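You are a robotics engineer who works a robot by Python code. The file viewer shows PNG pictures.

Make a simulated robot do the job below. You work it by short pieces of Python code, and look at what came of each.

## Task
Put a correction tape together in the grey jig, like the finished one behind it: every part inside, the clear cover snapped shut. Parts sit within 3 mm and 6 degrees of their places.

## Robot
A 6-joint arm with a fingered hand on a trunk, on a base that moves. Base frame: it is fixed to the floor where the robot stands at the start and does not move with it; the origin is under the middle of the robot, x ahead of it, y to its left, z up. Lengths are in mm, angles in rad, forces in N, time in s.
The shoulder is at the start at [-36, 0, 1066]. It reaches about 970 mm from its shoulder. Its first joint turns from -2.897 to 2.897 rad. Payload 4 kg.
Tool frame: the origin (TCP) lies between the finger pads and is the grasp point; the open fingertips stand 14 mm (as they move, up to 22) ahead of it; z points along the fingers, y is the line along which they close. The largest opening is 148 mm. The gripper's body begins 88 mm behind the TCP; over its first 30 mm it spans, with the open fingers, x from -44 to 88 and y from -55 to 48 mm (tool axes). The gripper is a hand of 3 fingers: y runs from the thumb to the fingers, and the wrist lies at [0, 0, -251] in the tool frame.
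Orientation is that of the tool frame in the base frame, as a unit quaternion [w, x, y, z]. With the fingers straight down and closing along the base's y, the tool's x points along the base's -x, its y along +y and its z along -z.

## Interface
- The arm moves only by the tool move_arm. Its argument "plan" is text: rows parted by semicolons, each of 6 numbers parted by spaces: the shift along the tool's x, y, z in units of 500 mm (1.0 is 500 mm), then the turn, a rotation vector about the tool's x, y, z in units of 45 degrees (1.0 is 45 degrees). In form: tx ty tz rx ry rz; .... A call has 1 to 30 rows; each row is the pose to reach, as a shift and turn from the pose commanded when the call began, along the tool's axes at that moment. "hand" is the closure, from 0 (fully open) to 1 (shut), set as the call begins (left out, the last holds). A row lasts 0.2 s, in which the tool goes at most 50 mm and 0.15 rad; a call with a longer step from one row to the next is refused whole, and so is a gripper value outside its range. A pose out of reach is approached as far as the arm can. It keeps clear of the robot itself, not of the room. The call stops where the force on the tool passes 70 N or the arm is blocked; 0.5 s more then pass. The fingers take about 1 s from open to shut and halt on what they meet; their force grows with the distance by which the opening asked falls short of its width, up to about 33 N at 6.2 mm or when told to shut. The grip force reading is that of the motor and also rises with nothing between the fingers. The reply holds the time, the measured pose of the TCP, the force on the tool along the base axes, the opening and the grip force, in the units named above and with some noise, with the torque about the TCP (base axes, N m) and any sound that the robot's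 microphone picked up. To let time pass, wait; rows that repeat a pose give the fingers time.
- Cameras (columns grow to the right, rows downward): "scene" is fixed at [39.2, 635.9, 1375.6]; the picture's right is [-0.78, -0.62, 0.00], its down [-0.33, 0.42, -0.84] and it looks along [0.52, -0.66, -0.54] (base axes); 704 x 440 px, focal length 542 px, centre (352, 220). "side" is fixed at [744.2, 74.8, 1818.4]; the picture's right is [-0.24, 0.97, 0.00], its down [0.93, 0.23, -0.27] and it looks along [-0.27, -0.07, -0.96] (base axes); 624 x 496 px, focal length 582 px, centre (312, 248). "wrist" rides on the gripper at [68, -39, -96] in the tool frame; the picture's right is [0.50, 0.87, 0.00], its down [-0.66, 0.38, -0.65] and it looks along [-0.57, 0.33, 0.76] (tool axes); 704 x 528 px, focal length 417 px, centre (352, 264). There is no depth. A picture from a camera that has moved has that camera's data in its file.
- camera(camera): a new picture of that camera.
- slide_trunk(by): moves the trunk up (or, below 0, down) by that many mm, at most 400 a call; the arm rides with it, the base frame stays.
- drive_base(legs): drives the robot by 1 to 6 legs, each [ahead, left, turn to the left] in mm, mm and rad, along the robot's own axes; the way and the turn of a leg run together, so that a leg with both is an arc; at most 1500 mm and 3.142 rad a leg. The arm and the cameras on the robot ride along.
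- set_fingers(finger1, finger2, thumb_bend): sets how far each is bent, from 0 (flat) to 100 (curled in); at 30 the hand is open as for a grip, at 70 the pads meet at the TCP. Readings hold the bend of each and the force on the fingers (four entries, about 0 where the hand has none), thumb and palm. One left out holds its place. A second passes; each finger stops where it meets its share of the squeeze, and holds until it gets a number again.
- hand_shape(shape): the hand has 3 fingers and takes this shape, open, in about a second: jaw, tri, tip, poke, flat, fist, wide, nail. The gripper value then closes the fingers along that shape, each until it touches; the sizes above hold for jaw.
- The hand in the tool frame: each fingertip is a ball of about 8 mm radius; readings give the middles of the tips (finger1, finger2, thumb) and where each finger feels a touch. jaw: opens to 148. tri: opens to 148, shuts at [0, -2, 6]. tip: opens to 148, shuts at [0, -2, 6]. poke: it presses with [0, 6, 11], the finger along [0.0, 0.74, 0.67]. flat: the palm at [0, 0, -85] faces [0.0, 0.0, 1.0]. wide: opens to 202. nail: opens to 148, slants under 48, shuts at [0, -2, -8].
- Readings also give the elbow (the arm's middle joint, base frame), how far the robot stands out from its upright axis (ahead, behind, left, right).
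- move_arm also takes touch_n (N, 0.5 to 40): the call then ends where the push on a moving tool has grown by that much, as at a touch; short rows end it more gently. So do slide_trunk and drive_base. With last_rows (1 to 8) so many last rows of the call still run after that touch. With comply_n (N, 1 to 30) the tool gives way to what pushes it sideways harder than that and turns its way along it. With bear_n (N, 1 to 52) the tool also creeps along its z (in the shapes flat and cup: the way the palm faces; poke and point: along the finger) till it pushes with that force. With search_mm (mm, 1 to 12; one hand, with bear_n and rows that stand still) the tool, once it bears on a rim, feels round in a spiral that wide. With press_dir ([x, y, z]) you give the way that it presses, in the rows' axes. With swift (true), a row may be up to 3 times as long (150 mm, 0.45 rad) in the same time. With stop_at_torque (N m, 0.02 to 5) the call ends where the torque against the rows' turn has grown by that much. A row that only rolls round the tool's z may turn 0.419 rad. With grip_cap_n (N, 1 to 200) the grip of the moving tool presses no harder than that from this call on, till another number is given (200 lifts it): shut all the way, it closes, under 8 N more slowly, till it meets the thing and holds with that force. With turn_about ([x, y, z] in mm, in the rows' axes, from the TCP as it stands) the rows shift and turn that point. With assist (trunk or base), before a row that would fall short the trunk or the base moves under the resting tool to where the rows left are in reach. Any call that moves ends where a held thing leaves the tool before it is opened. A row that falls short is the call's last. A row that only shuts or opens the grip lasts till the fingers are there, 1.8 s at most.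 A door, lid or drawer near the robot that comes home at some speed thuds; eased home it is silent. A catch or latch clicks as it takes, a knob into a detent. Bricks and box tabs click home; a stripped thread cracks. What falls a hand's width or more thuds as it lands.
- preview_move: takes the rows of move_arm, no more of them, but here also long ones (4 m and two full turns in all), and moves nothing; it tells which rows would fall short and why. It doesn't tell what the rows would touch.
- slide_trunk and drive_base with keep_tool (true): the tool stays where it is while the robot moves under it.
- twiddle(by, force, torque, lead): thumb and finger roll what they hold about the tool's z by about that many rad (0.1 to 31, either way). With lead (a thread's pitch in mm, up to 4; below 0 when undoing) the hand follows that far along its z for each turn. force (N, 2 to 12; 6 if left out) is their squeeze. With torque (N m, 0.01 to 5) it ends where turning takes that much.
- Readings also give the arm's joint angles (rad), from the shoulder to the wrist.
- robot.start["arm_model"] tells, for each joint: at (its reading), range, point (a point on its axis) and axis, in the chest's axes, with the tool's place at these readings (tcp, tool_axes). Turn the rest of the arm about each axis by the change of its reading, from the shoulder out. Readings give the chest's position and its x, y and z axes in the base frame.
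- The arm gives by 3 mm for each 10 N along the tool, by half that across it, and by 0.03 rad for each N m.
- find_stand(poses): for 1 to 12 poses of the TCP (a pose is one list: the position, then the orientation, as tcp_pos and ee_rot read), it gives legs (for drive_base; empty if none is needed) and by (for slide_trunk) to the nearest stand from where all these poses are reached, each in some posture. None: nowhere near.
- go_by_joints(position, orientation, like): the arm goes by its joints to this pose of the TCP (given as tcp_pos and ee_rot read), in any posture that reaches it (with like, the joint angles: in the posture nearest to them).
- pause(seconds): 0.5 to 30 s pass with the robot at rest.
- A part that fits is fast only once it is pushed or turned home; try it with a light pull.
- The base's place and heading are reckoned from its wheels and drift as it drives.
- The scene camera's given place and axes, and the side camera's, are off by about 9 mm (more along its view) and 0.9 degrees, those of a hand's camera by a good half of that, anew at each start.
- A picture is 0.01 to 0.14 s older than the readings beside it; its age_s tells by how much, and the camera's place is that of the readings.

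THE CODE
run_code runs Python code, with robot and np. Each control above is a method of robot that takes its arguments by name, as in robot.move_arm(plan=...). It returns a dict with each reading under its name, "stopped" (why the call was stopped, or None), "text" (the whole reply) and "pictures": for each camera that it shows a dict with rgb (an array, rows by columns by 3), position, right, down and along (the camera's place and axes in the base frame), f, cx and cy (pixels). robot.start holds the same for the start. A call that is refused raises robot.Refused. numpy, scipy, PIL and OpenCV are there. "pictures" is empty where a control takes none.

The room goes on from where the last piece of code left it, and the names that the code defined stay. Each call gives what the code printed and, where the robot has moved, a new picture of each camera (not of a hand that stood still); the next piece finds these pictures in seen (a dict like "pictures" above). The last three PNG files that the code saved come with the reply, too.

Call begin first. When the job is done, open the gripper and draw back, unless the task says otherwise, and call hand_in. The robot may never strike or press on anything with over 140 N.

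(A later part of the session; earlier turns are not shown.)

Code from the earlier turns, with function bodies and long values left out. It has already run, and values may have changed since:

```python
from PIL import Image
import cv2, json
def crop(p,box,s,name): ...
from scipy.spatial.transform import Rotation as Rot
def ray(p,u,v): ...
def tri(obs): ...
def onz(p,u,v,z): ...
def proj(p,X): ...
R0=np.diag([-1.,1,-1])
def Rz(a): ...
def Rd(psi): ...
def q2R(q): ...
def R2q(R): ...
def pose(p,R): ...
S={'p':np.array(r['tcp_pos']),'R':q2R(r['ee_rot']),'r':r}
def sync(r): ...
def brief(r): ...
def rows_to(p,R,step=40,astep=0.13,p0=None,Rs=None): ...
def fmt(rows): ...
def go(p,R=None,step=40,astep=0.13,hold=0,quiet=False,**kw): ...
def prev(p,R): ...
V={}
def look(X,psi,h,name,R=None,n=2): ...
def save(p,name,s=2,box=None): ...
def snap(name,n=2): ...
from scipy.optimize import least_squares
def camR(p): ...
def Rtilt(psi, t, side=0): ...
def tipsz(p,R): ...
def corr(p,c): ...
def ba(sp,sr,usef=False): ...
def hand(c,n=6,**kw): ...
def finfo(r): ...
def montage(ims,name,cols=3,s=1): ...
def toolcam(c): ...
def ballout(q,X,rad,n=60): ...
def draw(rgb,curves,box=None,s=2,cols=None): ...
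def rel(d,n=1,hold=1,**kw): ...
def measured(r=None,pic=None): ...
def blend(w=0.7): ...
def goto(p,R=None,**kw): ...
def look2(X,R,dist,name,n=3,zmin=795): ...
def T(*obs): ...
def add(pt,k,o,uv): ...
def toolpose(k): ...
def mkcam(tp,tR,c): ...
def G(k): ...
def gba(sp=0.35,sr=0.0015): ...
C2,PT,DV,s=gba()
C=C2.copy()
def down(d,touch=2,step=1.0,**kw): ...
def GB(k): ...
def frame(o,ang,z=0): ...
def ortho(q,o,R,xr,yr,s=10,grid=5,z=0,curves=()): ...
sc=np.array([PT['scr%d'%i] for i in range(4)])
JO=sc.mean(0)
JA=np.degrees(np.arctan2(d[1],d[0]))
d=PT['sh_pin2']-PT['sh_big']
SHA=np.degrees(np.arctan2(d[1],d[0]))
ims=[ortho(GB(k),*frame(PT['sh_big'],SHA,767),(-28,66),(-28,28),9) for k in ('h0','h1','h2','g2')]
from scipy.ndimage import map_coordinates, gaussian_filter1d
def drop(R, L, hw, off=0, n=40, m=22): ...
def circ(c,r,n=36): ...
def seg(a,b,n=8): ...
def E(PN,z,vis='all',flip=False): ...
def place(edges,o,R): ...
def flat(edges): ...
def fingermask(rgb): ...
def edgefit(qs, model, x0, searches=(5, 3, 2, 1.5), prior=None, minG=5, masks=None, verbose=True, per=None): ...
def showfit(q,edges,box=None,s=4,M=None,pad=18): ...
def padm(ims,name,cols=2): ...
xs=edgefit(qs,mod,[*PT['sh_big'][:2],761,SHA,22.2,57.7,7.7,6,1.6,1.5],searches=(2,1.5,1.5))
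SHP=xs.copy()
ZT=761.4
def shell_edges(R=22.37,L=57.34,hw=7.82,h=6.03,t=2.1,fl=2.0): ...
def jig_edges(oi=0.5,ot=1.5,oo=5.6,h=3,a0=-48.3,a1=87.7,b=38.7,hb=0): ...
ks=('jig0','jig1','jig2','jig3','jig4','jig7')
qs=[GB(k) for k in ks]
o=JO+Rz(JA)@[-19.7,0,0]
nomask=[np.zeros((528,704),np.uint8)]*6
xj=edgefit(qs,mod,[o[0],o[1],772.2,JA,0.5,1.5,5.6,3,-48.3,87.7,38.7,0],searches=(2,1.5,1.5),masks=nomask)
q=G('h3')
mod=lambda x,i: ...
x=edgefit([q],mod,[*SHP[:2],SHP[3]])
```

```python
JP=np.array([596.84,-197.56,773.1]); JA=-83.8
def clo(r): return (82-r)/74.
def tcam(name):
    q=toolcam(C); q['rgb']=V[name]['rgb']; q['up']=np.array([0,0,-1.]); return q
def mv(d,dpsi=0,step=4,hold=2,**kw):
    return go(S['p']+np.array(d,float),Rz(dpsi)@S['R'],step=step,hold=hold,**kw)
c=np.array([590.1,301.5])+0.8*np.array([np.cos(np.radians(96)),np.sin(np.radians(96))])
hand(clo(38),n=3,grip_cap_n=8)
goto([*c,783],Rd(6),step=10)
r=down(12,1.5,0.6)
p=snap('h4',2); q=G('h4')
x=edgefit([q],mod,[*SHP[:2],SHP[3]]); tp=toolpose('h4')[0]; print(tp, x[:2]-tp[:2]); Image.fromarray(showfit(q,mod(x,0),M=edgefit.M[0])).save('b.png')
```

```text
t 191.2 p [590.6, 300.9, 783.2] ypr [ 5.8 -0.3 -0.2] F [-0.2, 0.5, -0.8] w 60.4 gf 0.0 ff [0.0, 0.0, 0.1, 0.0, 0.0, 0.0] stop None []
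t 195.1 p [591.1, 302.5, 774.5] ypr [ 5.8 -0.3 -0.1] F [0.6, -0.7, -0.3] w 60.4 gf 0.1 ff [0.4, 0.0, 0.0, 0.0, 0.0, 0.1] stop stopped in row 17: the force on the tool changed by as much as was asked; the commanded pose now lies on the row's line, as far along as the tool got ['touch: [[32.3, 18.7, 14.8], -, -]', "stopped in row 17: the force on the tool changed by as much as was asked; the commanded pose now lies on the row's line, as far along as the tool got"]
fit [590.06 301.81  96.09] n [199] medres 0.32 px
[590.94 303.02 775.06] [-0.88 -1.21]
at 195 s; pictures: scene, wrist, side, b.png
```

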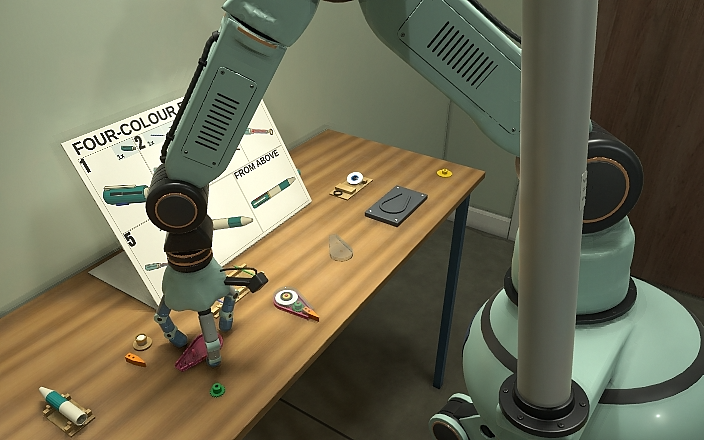

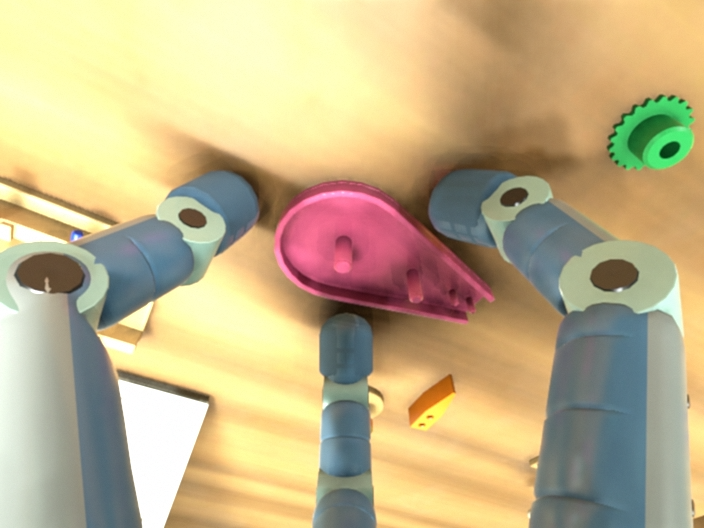

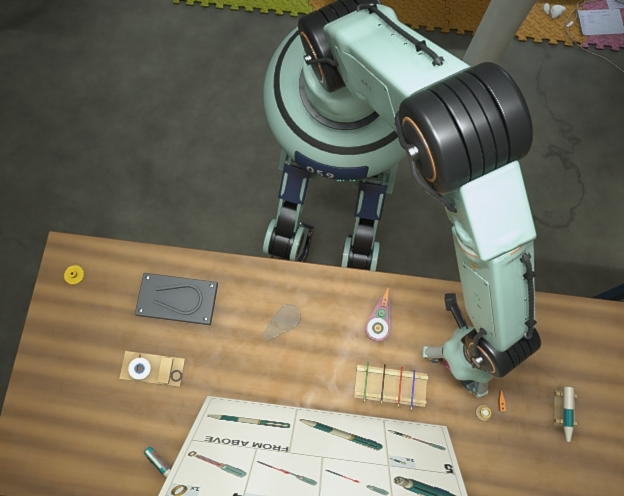

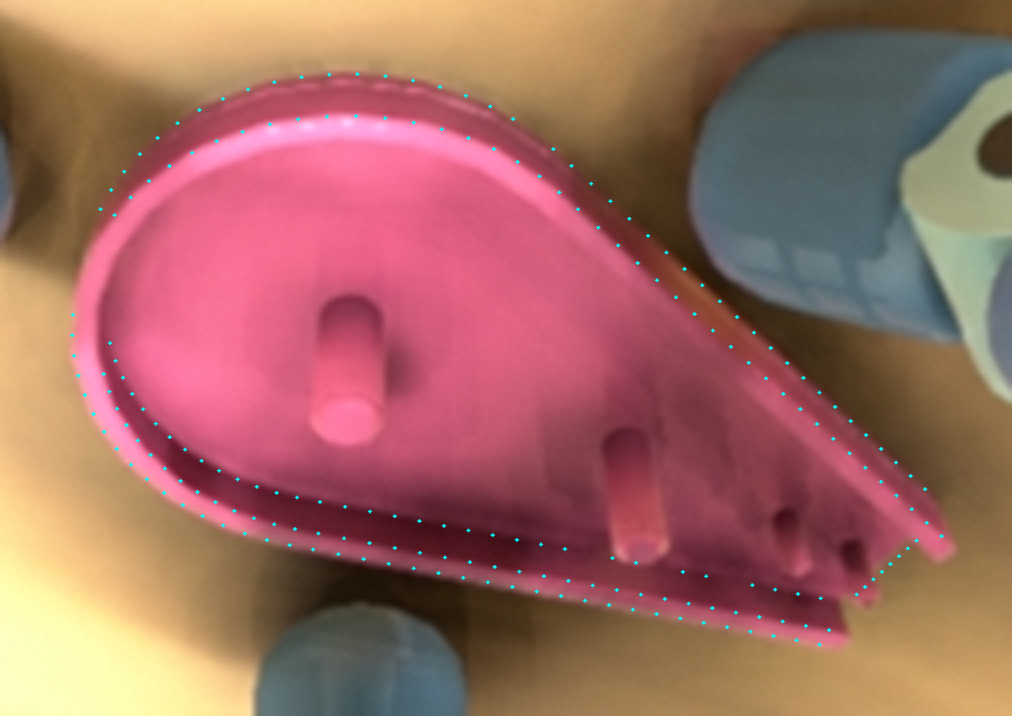

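```python
mv([-0.8,-0.4,0.4])
r=hand(1.0,n=10,grip_cap_n=8); brief(r); finfo(r); print([l for l in r['text'].split('\n') if 'touch' in l])
p=snap('h5',2)
def T2tool(x): # part pose in the tool frame: offsets and small tilts about a flipped frame
    return np.array(x[:3]),R0@Rot.from_euler('ZYX',x[3:6],degrees=True).as_matrix()
modt=lambda x,i: place(shell_edges(),*T2tool(x))
x5=edgefit([tcam('h5')],modt,[0,-0.8,13.8,90,0,0]); a=showfit(tcam('h5'),modt(x5,0),M=edgefit.M[0])
r=mv([0,0,15],step=4); finfo(r)
p=snap('h6',2)
x6=edgefit([tcam('h6')],modt,x5); b=showfit(tcam('h6'),modt(x6,0),M=edgefit.M[0]); padm([a,b],'a.png')
```

```text
t 196.0 p [589.3, 301.8, 776.1] ypr [ 6.3 -0.3 -0.1] F [0.4, -0.3, 0.8] w 59.8 gf 0.1 ff [0.4, 0.1, 0.0, 0.0, 0.0, 0.1] stop None ['touch: [[34.0, 16.6, 15.5], -, -]']
t 198.9 p [589.4, 303.1, 778.8] ypr [ 6.3 -0.3 -0.1] F [-0.8, 1.2, 5.9] w 38.6 gf 8.1 ff [6.6, 5.9, 0.0, 0.0, 4.1, 0.0] stop None ['touch: [[19.0, 13.3, 13.3], [-19.6, 13.9, 12.9], [0.2, -22.4, 11.8]]']
tip w 38.6 gf 8.1 bend [61.0, 60.0, 60.0] tips [[22.0, 10.7, 5.4], [-22.0, 11.8, 4.8], [0.3, -22.0, 2.8]] [6.6, 5.9, 0.0, 0.0, 4.1, 0.0]
['touch: [[19.0, 13.3, 13.3], [-19.6, 13.9, 12.9], [0.2, -22.4, 11.8]]']
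fit [-0.93 -0.86 16.85 89.79  0.23  0.4 ] n [156] medres 0.33 px
t 200.2 p [589.3, 301.3, 790.3] ypr [ 6.3 -0.3 -0.1] F [0.4, 0.3, -0.4] w 38.1 gf 7.5 ff [4.6, 5.1, 0.1, 0.0, 2.1, 0.1] stop None ['touch: [[17.7, 12.7, 13.8], [-19.3, 14.6, 13.2], [-2.5, -25.0, 13.1]]']
tip w 38.1 gf 7.5 bend [62.0, 61.0, 60.0] tips [[22.6, 9.8, 5.5], [-22.0, 11.8, 4.8], [0.3, -22.0, 2.8]] [4.6, 5.1, 0.1, 0.0, 2.1, 0.1]
fit [-1.18 -1.63 17.21 90.63  0.39  0.18] n [151] medres 0.28 px
at 200 s; pictures: scene, wrist, side, a.png
```

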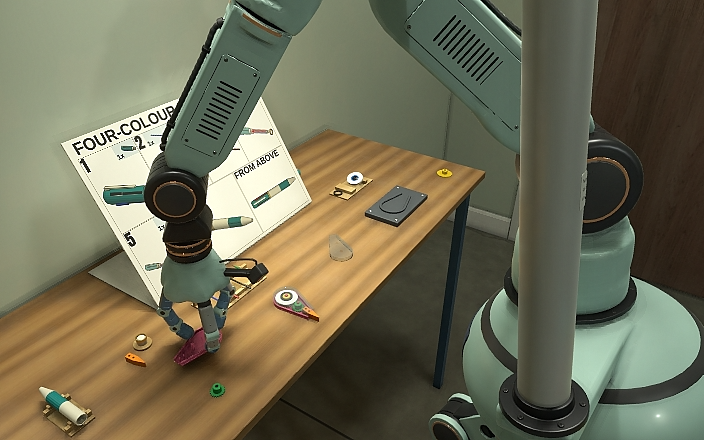

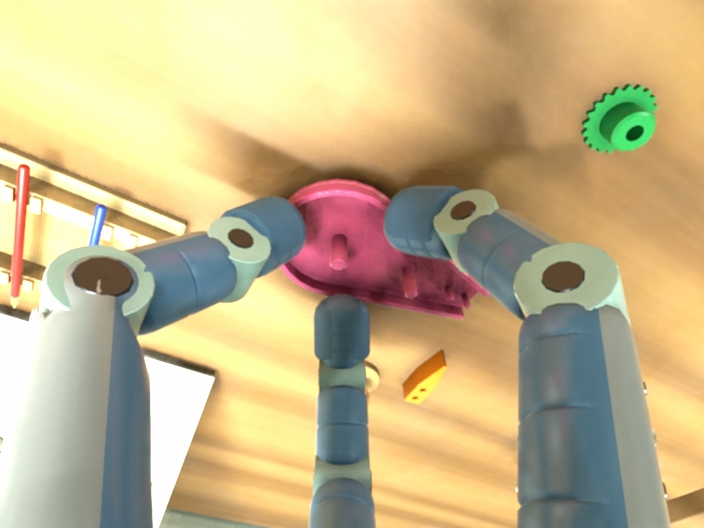

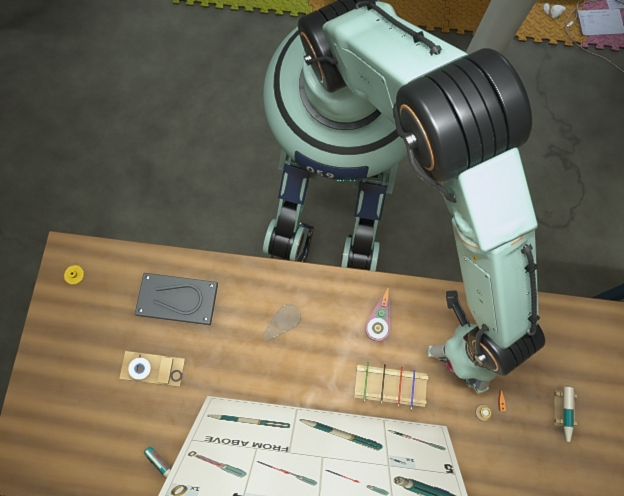

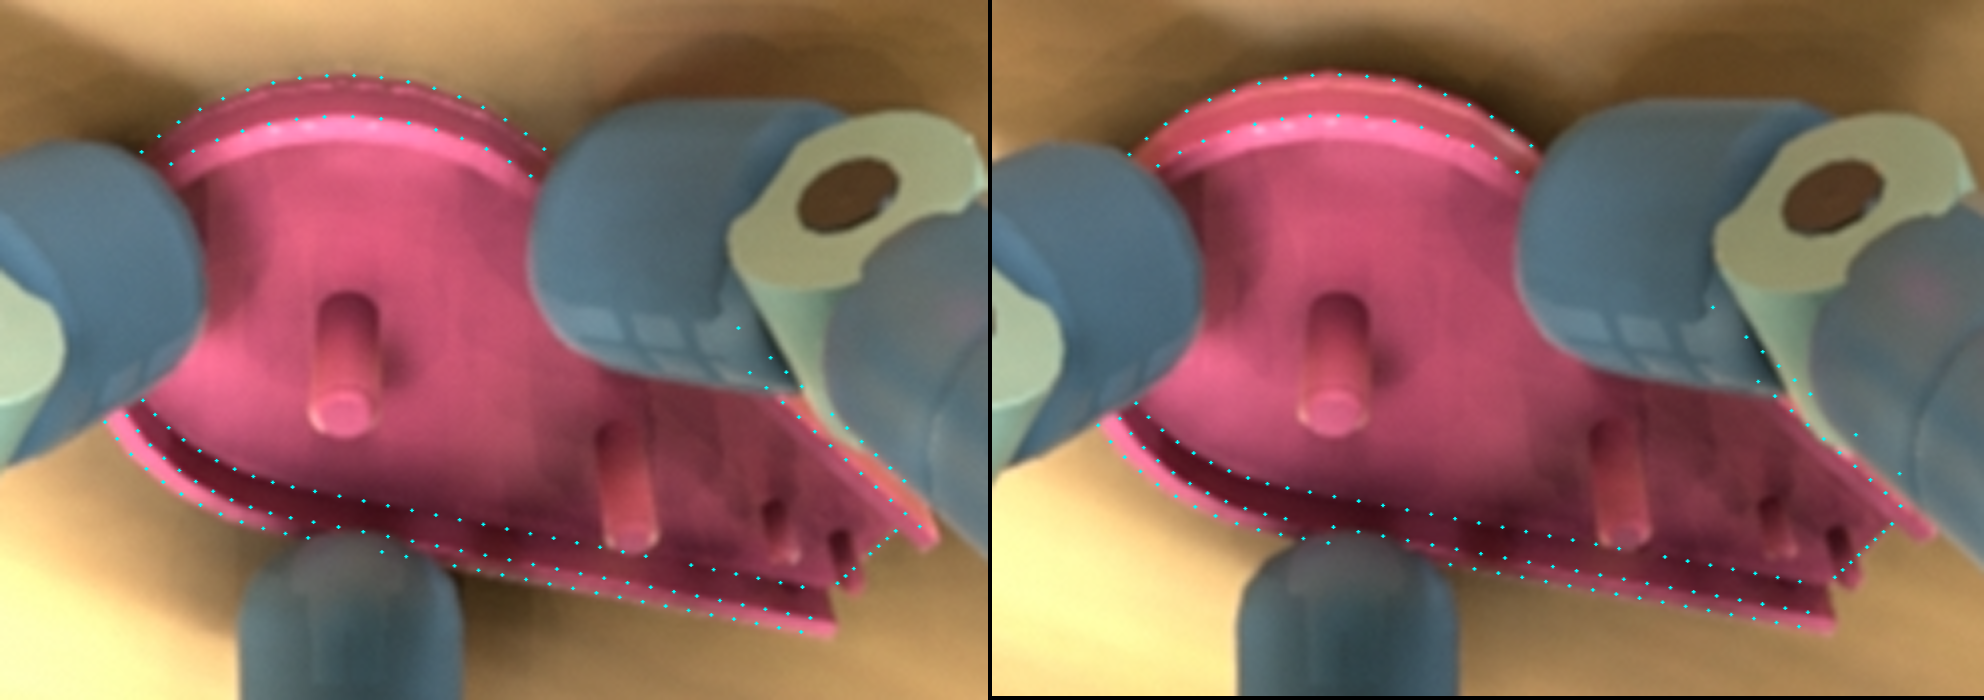

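```python
r=robot.pause(seconds=3); S['r']=r; finfo(r); p=snap('h7',2); x7=edgefit([tcam('h7')],modt,x6)
if np.abs(x7-x6)[:3].max()<0.5:
    r=mv([0,0,30],step=6); finfo(r)
    r=go([570,260,822],Rd(-40),step=12,astep=0.07,hold=1); finfo(r); blend(0.9)
    p=snap('h8',2); x8=edgefit([tcam('h8')],modt,x7); Image.fromarray(showfit(tcam('h8'),modt(x8,0),M=edgefit.M[0])).save('a.png')
```

```text
tip w 37.7 gf 8.0 bend [62.0, 61.0, 60.0] tips [[21.2, 9.4, 4.7], [-22.8, 11.6, 5.2], [0.3, -22.0, 2.8]] [4.3, 5.2, 0.0, 0.1, 1.8, 0.0]
fit [-1.83 -2.07 17.54 91.36  0.53  0.77] n [144] medres 0.30 px
at 203 s; pictures: scene, wrist, side
```

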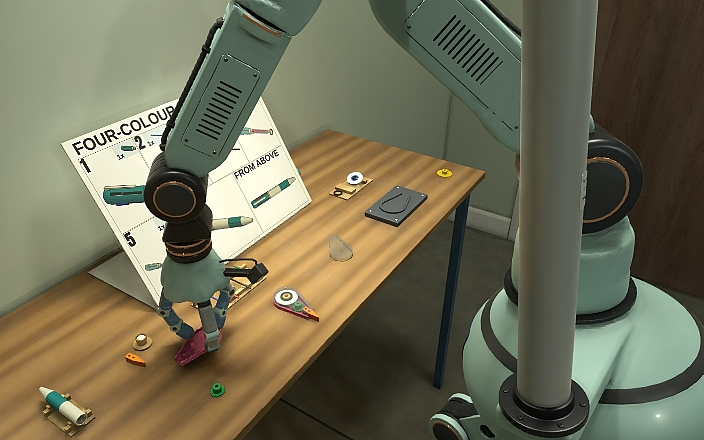

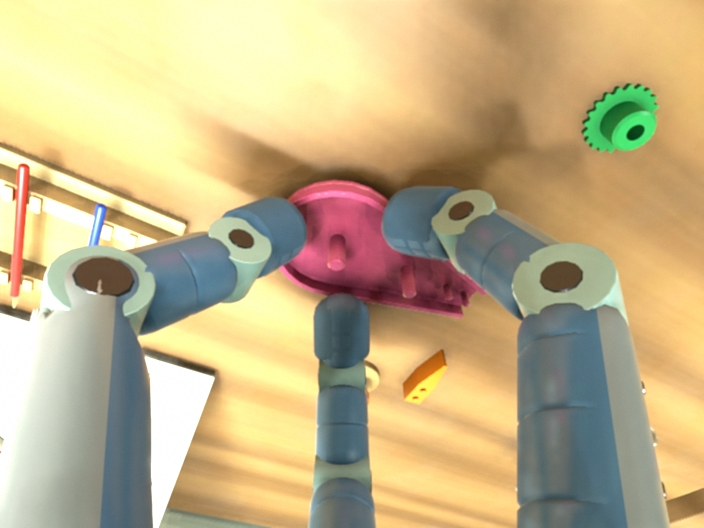

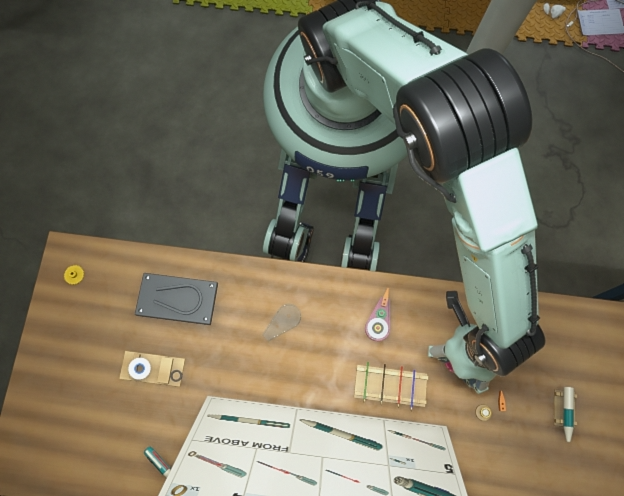

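```python
r=mv([0,0,-8],step=3,hold=0)
r=down(6,1.5,0.7); finfo(r)
r=hand(clo(38),n=5); brief(r); finfo(r)
r=mv([0,0,8]); p=snap('h8',2)
x=edgefit([G('h8')],mod,[*SHP[:2],SHP[3]]); Image.fromarray(showfit(G('h8'),mod(x,0),M=edgefit.M[0])).save('b.png')
```

```text
t 204.1 p [591.3, 301.8, 782.4] ypr [ 6.3 -0.3 -0.1] F [-0.7, 0.4, 0.2] w 37.7 gf 8.2 ff [4.4, 5.0, 0.0, 0.0, 1.7, 0.0] stop None ['touch: [[18.5, 13.6, 13.8], [-19.6, 14.4, 13.6], [3.1, -22.7, 13.1]]']
t 206.1 p [589.7, 302.4, 779.0] ypr [ 6.3 -0.3 -0.1] F [0.4, -0.9, 0.6] w 37.6 gf 7.9 ff [4.6, 5.4, 0.0, 0.0, 2.6, 0.0] stop stopped in row 7: the force on the tool changed by as much as was asked; the commanded pose now lies on the row's line, as far along as the tool got ['touch: [[18.0, 12.7, 13.9], [-19.9, 13.5, 12.8], [1.9, -22.5, 13.3]]', "stopped in row 7: the force on the tool changed by as much as was asked; the commanded pose now lies on the row's line, as far along as the tool got"]
tip w 37.6 gf 7.9 bend [62.0, 61.0, 60.0] tips [[21.2, 9.4, 4.7], [-22.8, 11.6, 5.2], [0.3, -22.0, 2.8]] [4.6, 5.4, 0.0, 0.0, 2.6, 0.0]
t 207.8 p [589.7, 302.4, 778.9] ypr [ 6.3 -0.3 -0.1] F [-0.1, 0.2, -0.7] w 60.3 gf 0.1 ff [0.0, 0.0, 0.0, 0.0, 0.1, 0.0] stop None []
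tip w 60.3 gf 0.1 bend [54.0, 54.0, 54.0] tips [[33.8, 19.4, 6.1], [-33.0, 19.4, 6.0], [-0.1, -38.7, 5.6]] [0.0, 0.0, 0.0, 0.0, 0.1, 0.0]
t 208.7 p [590.2, 302.3, 788.1] ypr [ 6.3 -0.3 -0.1] F [0.4, 0.5, 0.8] w 60.3 gf 0.1 ff [0.0, 0.1, 0.1, 0.0, 0.1, 0.0] stop None []
fit [590.46 301.21  97.25] n [154] medres 0.61 px
at 209 s; pictures: scene, wrist, side, b.png
```

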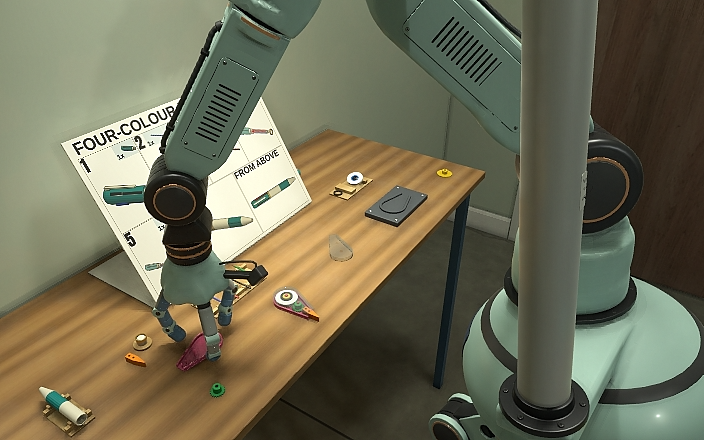

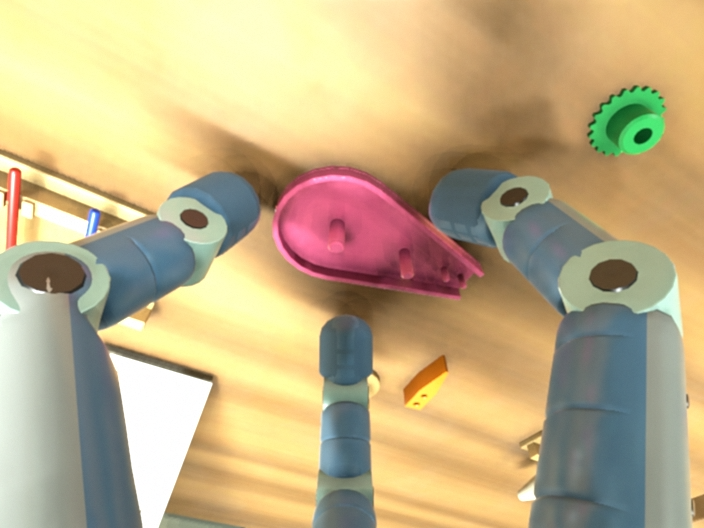

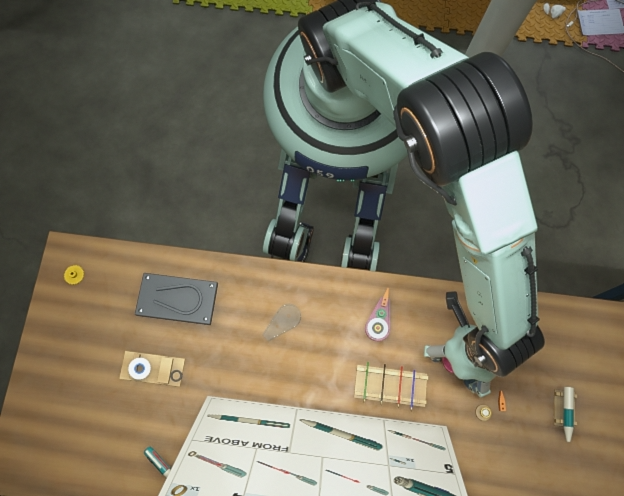

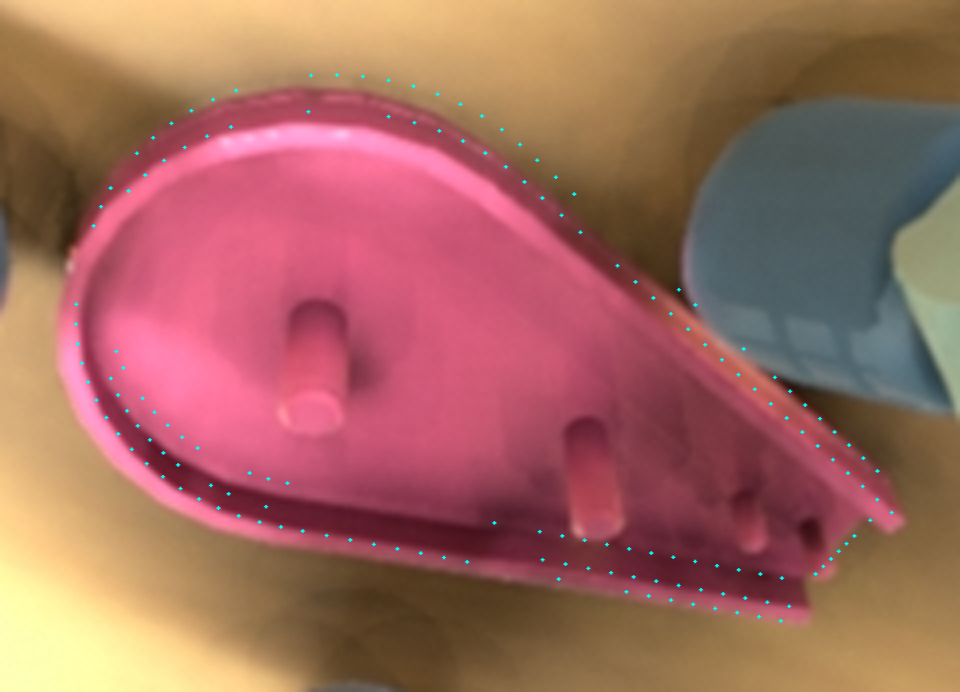

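```python
from scipy.optimize import minimize
def coarse(q,model,x0,spans,steps,mask=None):
    import itertools
    f=cv2.GaussianBlur(q['rgb'].astype(np.float32),(0,0),1.0); gx=cv2.Sobel(f,cv2.CV_32F,1,0)/8; gy=cv2.Sobel(f,cv2.CV_32F,0,1)/8
    mk=fingermask(q['rgb']) if mask is None else mask; gx[mk>0]=0; gy[mk>0]=0
    Pp,N,vis=flat(model(np.array(x0,float),0)); vd=q['position']-Pp; vd/=np.linalg.norm(vd,axis=1)[:,None]; fc=(vd*N).sum(1)
    ok=(vis=='all')|((vis=='front')&(fc>0.2))|((vis=='back')&(fc<-0.03))|((vis=='both')&((fc>0.2)|(fc<-0.03)))|((vis=='sil')&(fc>0.03))
    up=q.get('up',np.array([0,0,1.])); uv=proj(q,Pp); t=proj(q,Pp+0.1*np.cross(up,N))-uv; t/=np.linalg.norm(t,axis=1)[:,None]; n=np.stack([t[:,1],-t[:,0]],1)[ok]
    J=[]
    for k in range(len(spans)):
        x=np.array(x0,float); x[k]+=0.5; J.append((proj(q,flat(model(x,0))[0])-uv)[ok]/0.5)
    J=np.array(J); uv=uv[ok]; best=(-1,None)
    for d in itertools.product(*[np.arange(-a,a+1e-6,b) if a else [0] for a,b in zip(spans,steps)]):
        u=uv+np.tensordot(d,J,1); iu=np.clip(u[:,0].astype(int),0,703); iv=np.clip(u[:,1].astype(int),0,527)
        g=np.sqrt(np.linalg.norm(gx[iv,iu]*n[:,:1]+gy[iv,iu]*n[:,1:],axis=1)).sum()
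        if g>best[0]: best=(g,d)
    x=np.array(x0,float); x[:len(spans)]+=best[1]; return x
def fit1(q,model,x0,spans,steps,name=None,s=4,**kw):
    x=coarse(q,model,x0,spans,steps,mask=kw['masks'][0] if 'masks' in kw else None); x=edgefit([q],model,x,searches=(2,1.5,1.5),**kw)
    fit1.im=showfit(q,model(x,0),M=edgefit.M[0],s=s)
    if name: Image.fromarray(fit1.im).save(name)
    return x
def touch(r): print([l for l in r['text'].split('\n') if l.startswith('touch')])
modsh=lambda x,i: place(shell_edges(),np.array([x[0],x[1],ZT]),Rz(x[2]))
x=fit1(G('h8'),modsh,[590,301,97],(4,4,4),(0.4,0.4,0.8)); tp=toolpose('h8')[0]
u=np.array([np.cos(np.radians(x[2])),np.sin(np.radians(x[2]))]); d=x[:2]+0.8*u-tp[:2]
go(S['p']+[d[0],d[1],-8],Rd(x[2]-90),step=3,hold=1)
hand(clo(34),n=3)
r=down(8,1.5,0.6)
r=hand(1.0,n=10,grip_cap_n=3); brief(r); finfo(r)
p=snap('h9',2); x9=fit1(tcam('h9'),modt,[0,-0.8,13.8,90,0,0],(2,2,2,2),(0.5,0.5,0.5,1),'a.png')
```

```text
fit [592.51 300.6   99.63] n [201] medres 0.57 px
t 209.7 p [591.3, 300.0, 779.5] ypr [ 9.6  0.4 -0.3] F [-1.2, 0.1, -0.2] w 60.3 gf 0.1 ff [0.1, 0.0, 0.0, 0.0, 0.1, 0.0] stop None []
t 213.3 p [591.6, 301.0, 775.4] ypr [ 9.6  0.3 -0.3] F [0.2, -0.4, 0.0] w 51.3 gf 0.0 ff [0.2, 0.1, 0.0, 0.0, 0.0, 0.0] stop stopped in row 9: the force on the tool changed by as much as was asked; the commanded pose now lies on the row's line, as far along as the tool got ["stopped in row 9: the force on the tool changed by as much as was asked; the commanded pose now lies on the row's line, as far along as the tool got"]
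t 215.6 p [592.2, 299.6, 776.1] ypr [ 9.6  0.3 -0.3] F [0.3, -0.5, 1.4] w 42.6 gf 3.3 ff [2.4, 2.2, 0.0, 0.0, 1.9, 0.1] stop None ['touch: [[19.8, 13.4, 8.7], [-20.0, 13.6, 8.5], [-0.5, -23.1, 8.8]]']
tip w 42.6 gf 3.3 bend [59.0, 59.0, 59.0] tips [[25.0, 14.1, 6.0], [-24.1, 14.4, 5.0], [-0.2, -27.9, 5.6]] [2.4, 2.2, 0.0, 0.0, 1.9, 0.1]
fit [ 0.12 -0.28 14.44 90.36 -0.23  0.01] n [177] medres 0.36 px
at 216 s; pictures: scene, wrist, side, a.png
```

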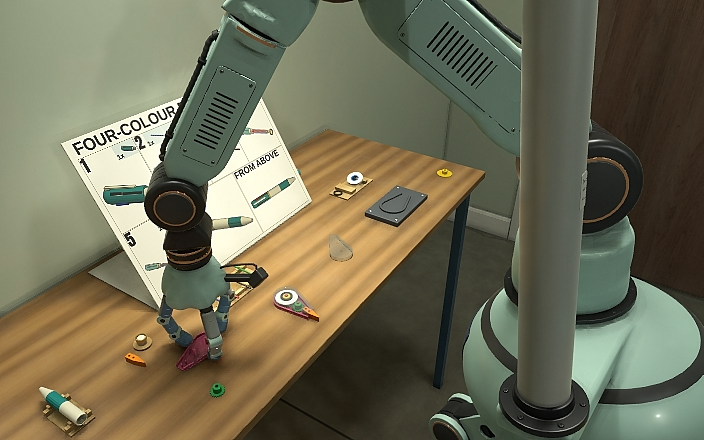

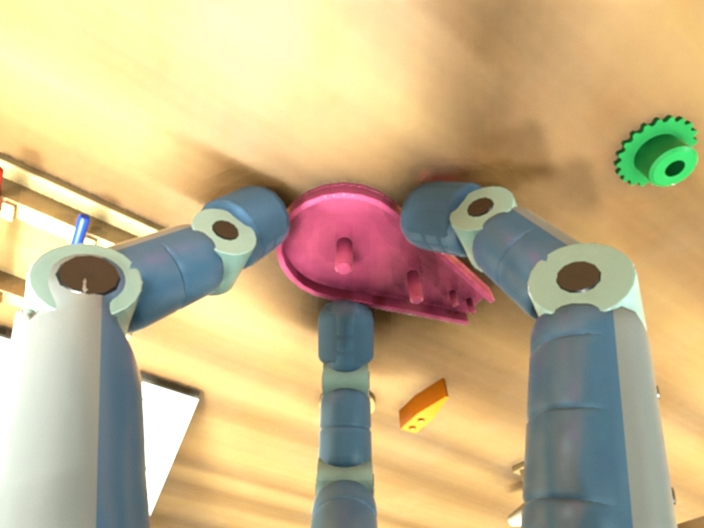

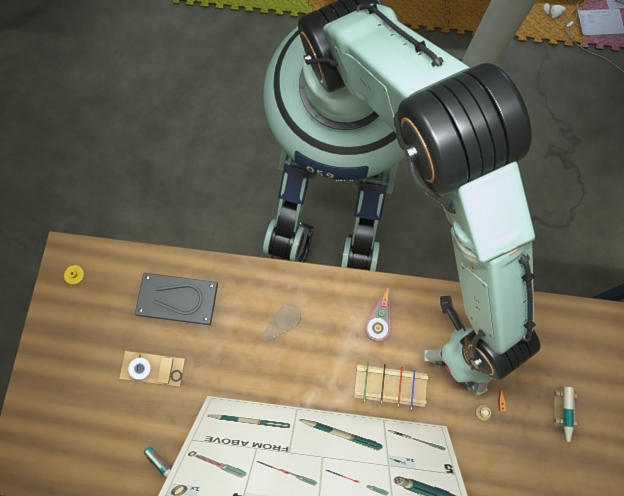

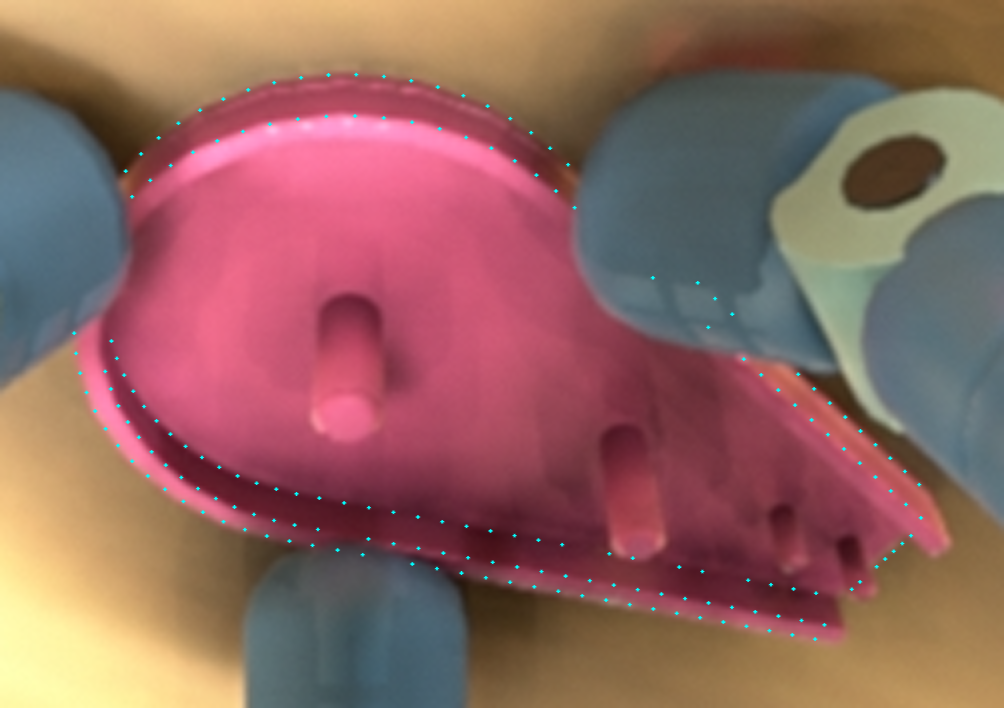

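```python
r=mv([0,0,10],step=2.5); finfo(r)
xx=x9
for i in range(3):
    p=snap('h10',2); xx=edgefit([tcam('h10')],modt,xx,searches=(3,2,1.5))
    r=robot.pause(seconds=2); S['r']=r; finfo(r); touch(r)
    if r['gripper_width']<30 or xx[2]>16.5: break
```

```text
!! ended off target by 3.4
t 216.8 p [592.6, 300.3, 782.2] ypr [ 9.5  0.2 -0.4] F [0.3, -1.3, 0.2] w 32.8 gf 3.4 ff [0.3, 0.1, 0.1, 0.1, 0.0, 0.0] stop stopped in row 4: the held thing left the tool; the commanded pose is now the measured one ['touch: [[18.0, 8.7, 14.0], -, -]', 'stopped in row 4: the held thing left the tool; the commanded pose is now the measured one']
tip w 32.8 gf 3.4 bend [63.0, 63.0, 61.0] tips [[19.0, 12.2, 5.1], [-18.9, 10.9, 4.8], [0.2, -22.3, 4.8]] [0.3, 0.1, 0.1, 0.1, 0.0, 0.0]
fit [-0.86  1.05 16.27 87.51  0.91 -3.93] n [64] medres 0.46 px
tip w 2.4 gf 2.6 bend [69.0, 69.0, 70.0] tips [[7.5, 3.4, 6.1], [-9.2, 4.8, 5.7], [-0.2, -7.0, 5.0]] [2.9, 2.7, 0.0, 0.0, 2.7, 0.0]
['touch: [[2.1, 1.8, 6.2], [-2.5, 2.2, 5.7], [0.3, -1.7, 6.2]]']
at 220 s; pictures: scene, wrist, side
```

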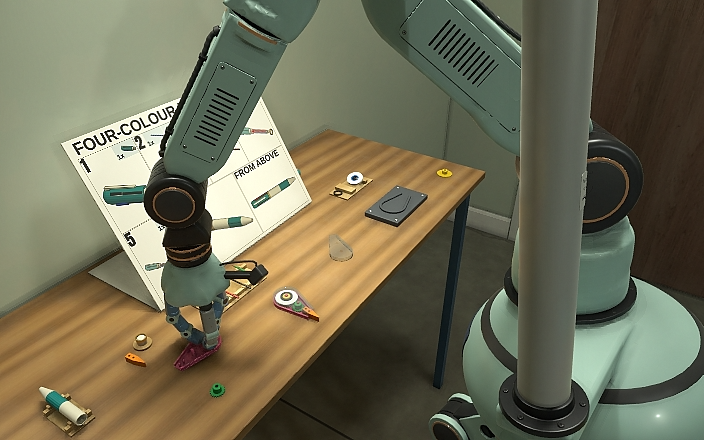

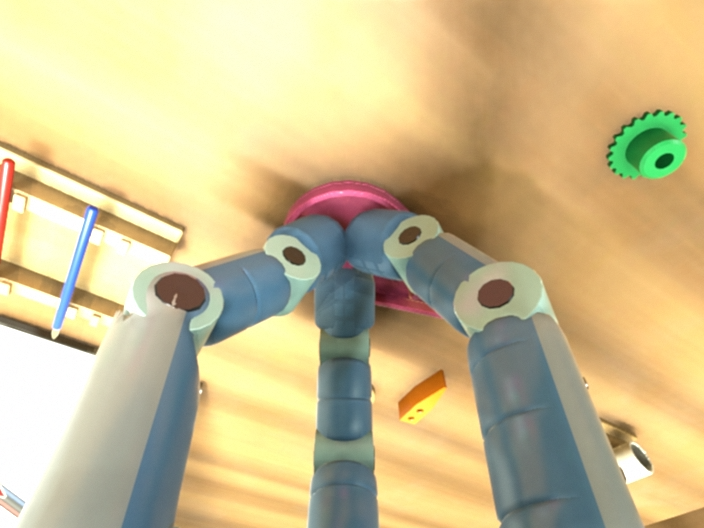

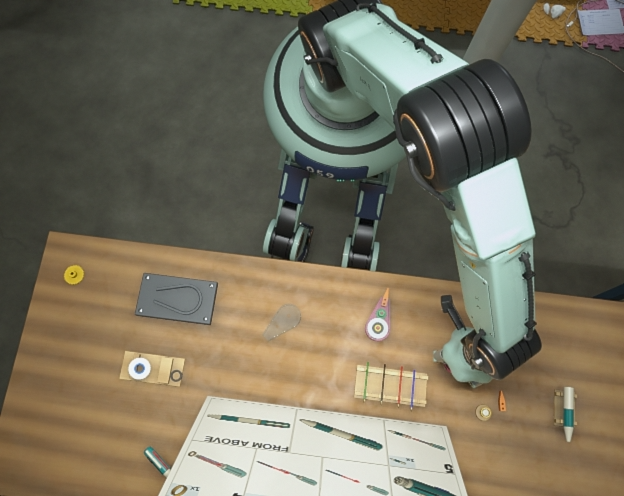

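```python
p=snap('h11',2); x11=fit1(tcam('h11'),modt,[0,0,16,90,0,0],(1,1,4,4),(0.5,0.5,0.5,1),'a.png',prior=lambda x:[x[0]/0.3,x[1]/0.3,x[4]/2,x[5]/2])
r=down(7,1.5,0.6); finfo(r)
r=hand(clo(13),n=4); brief(r); finfo(r)
p=snap('h12',2); x12=fit1(tcam('h12'),modt,[0,0,S['p'][2]-ZT,90,0,0],(2,2,1,4),(0.5,0.5,0.5,1),'b.png',prior=lambda x:[(x[2]-S['p'][2]+ZT)/0.5,x[4]/0.3,x[5]/0.3])
```

```text
fit [ 0.54  1.4  16.82 89.33 -1.78  0.8 ] n [97] medres 0.36 px
t 221.2 p [593.3, 300.2, 779.2] ypr [ 9.6  0.2 -0.2] F [0.1, 0.3, 0.0] w 2.4 gf 2.9 ff [2.9, 3.0, 0.0, 0.0, 2.8, 0.0] stop stopped in row 5: the force on the tool changed by as much as was asked; the commanded pose now lies on the row's line, as far along as the tool got ['touch: [[1.7, 1.8, 5.7], [-3.4, 2.3, 5.3], [0.0, -1.9, 4.7]]', "stopped in row 5: the force on the tool changed by as much as was asked; the commanded pose now lies on the row's line, as far along as the tool got"]
tip w 2.4 gf 2.9 bend [70.0, 69.0, 70.0] tips [[7.5, 3.4, 6.1], [-9.2, 4.8, 5.7], [-0.4, -7.0, 5.1]] [2.9, 3.0, 0.0, 0.0, 2.8, 0.0]
t 222.5 p [593.4, 300.2, 779.1] ypr [ 9.6  0.2 -0.2] F [-0.4, 0.1, 0.2] w 10.8 gf 0.1 ff [0.0, 0.0, 0.0, 0.0, 0.0, 0.0] stop None []
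tip w 10.8 gf 0.1 bend [67.0, 68.0, 67.0] tips [[11.0, 6.2, 6.5], [-11.0, 6.6, 6.3], [-0.1, -12.7, 5.5]] [0.0, 0.0, 0.0, 0.0, 0.0, 0.0]
fit [-0.63  1.19 17.69 87.02 -0.06 -0.31] n [96] medres 0.31 px
at 223 s; pictures: scene, wrist, side, a.png, b.png
```

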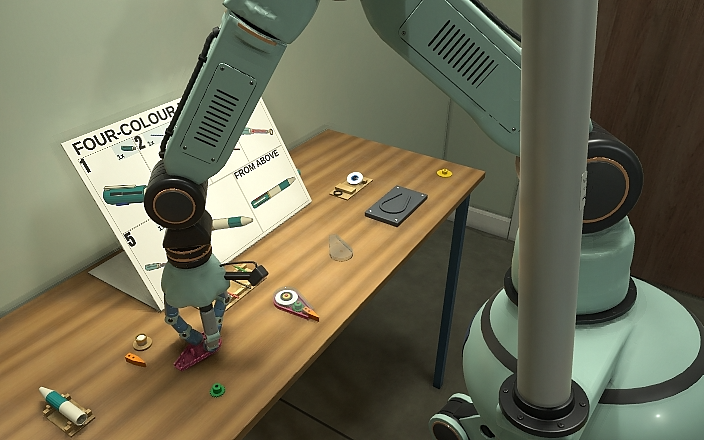

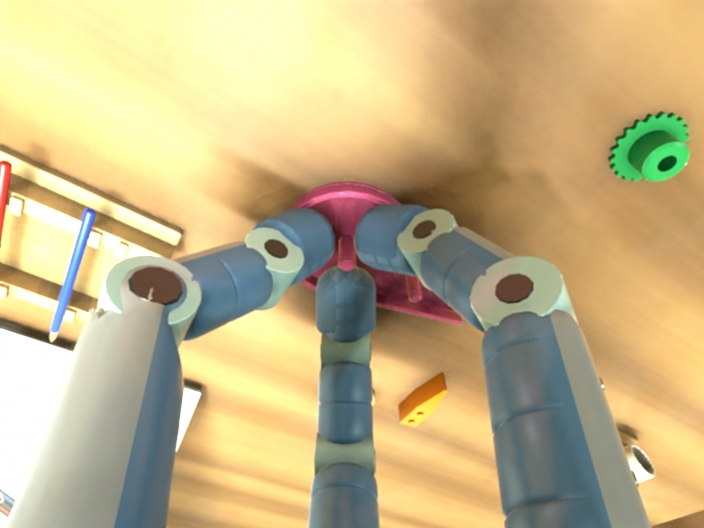

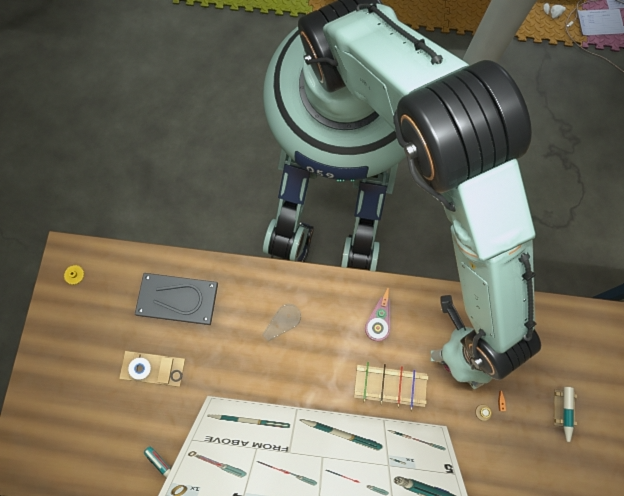

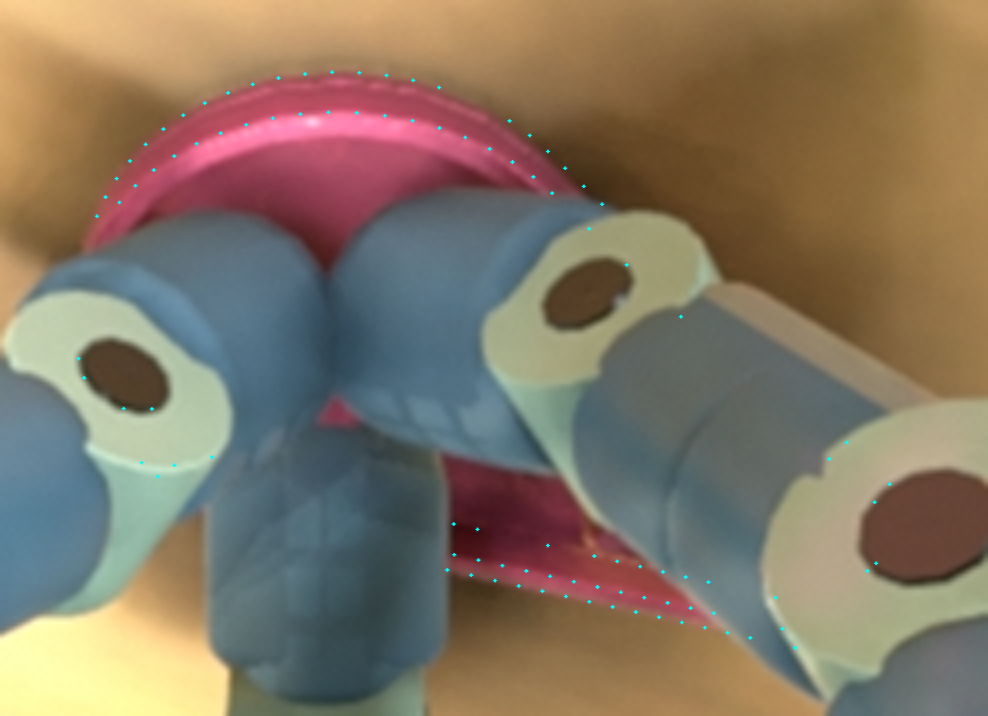

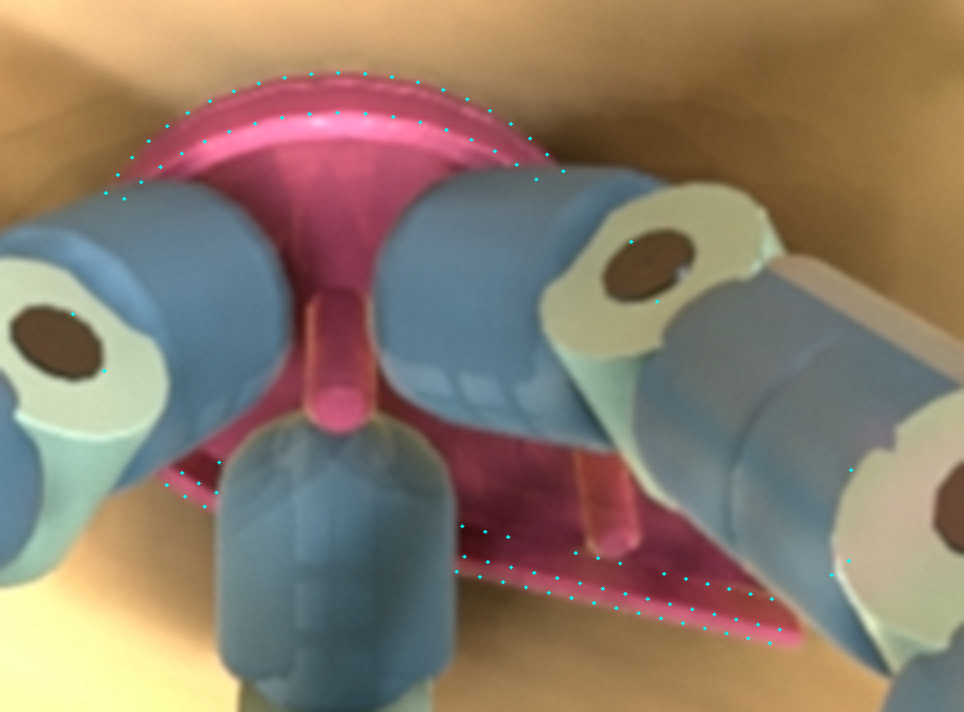

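```python
tp,tR=toolpose('h12'); o,R=T2tool(x12); o=tp+tR@o; R=tR@R; ya=np.degrees(np.arctan2(R[1,0],R[0,0])); print(o,ya)
mv([0,0,22],step=6)
goto([o[0],o[1],798],Rd(-95))
p=snap('h13',2); x=fit1(G('h13'),modsh,[o[0],o[1],ya],(3,3,4),(0.4,0.4,0.8),'a.png'); tp=toolpose('h13')[0]; print(tp)
```

```text
[592.79 301.58 761.2 ] 96.66780365734488
t 223.8 p [593.1, 299.4, 801.2] ypr [ 9.6  0.2 -0.2] F [0.0, 0.3, -0.1] w 10.8 gf 0.0 ff [0.0, 0.0, 0.1, 0.1, 0.0, 0.0] stop None []
t 228.0 p [592.7, 302.8, 798.1] ypr [-94.8   0.1  -0.1] F [0.8, -0.3, 0.4] w 10.8 gf 0.2 ff [0.0, 0.0, 0.0, 0.1, 0.0, 0.1] stop None []
fit [592.83 302.11  97.4 ] n [75] medres 0.11 px
[592.42 303.31 797.51]
at 228 s; pictures: scene, wrist, side, a.png
```

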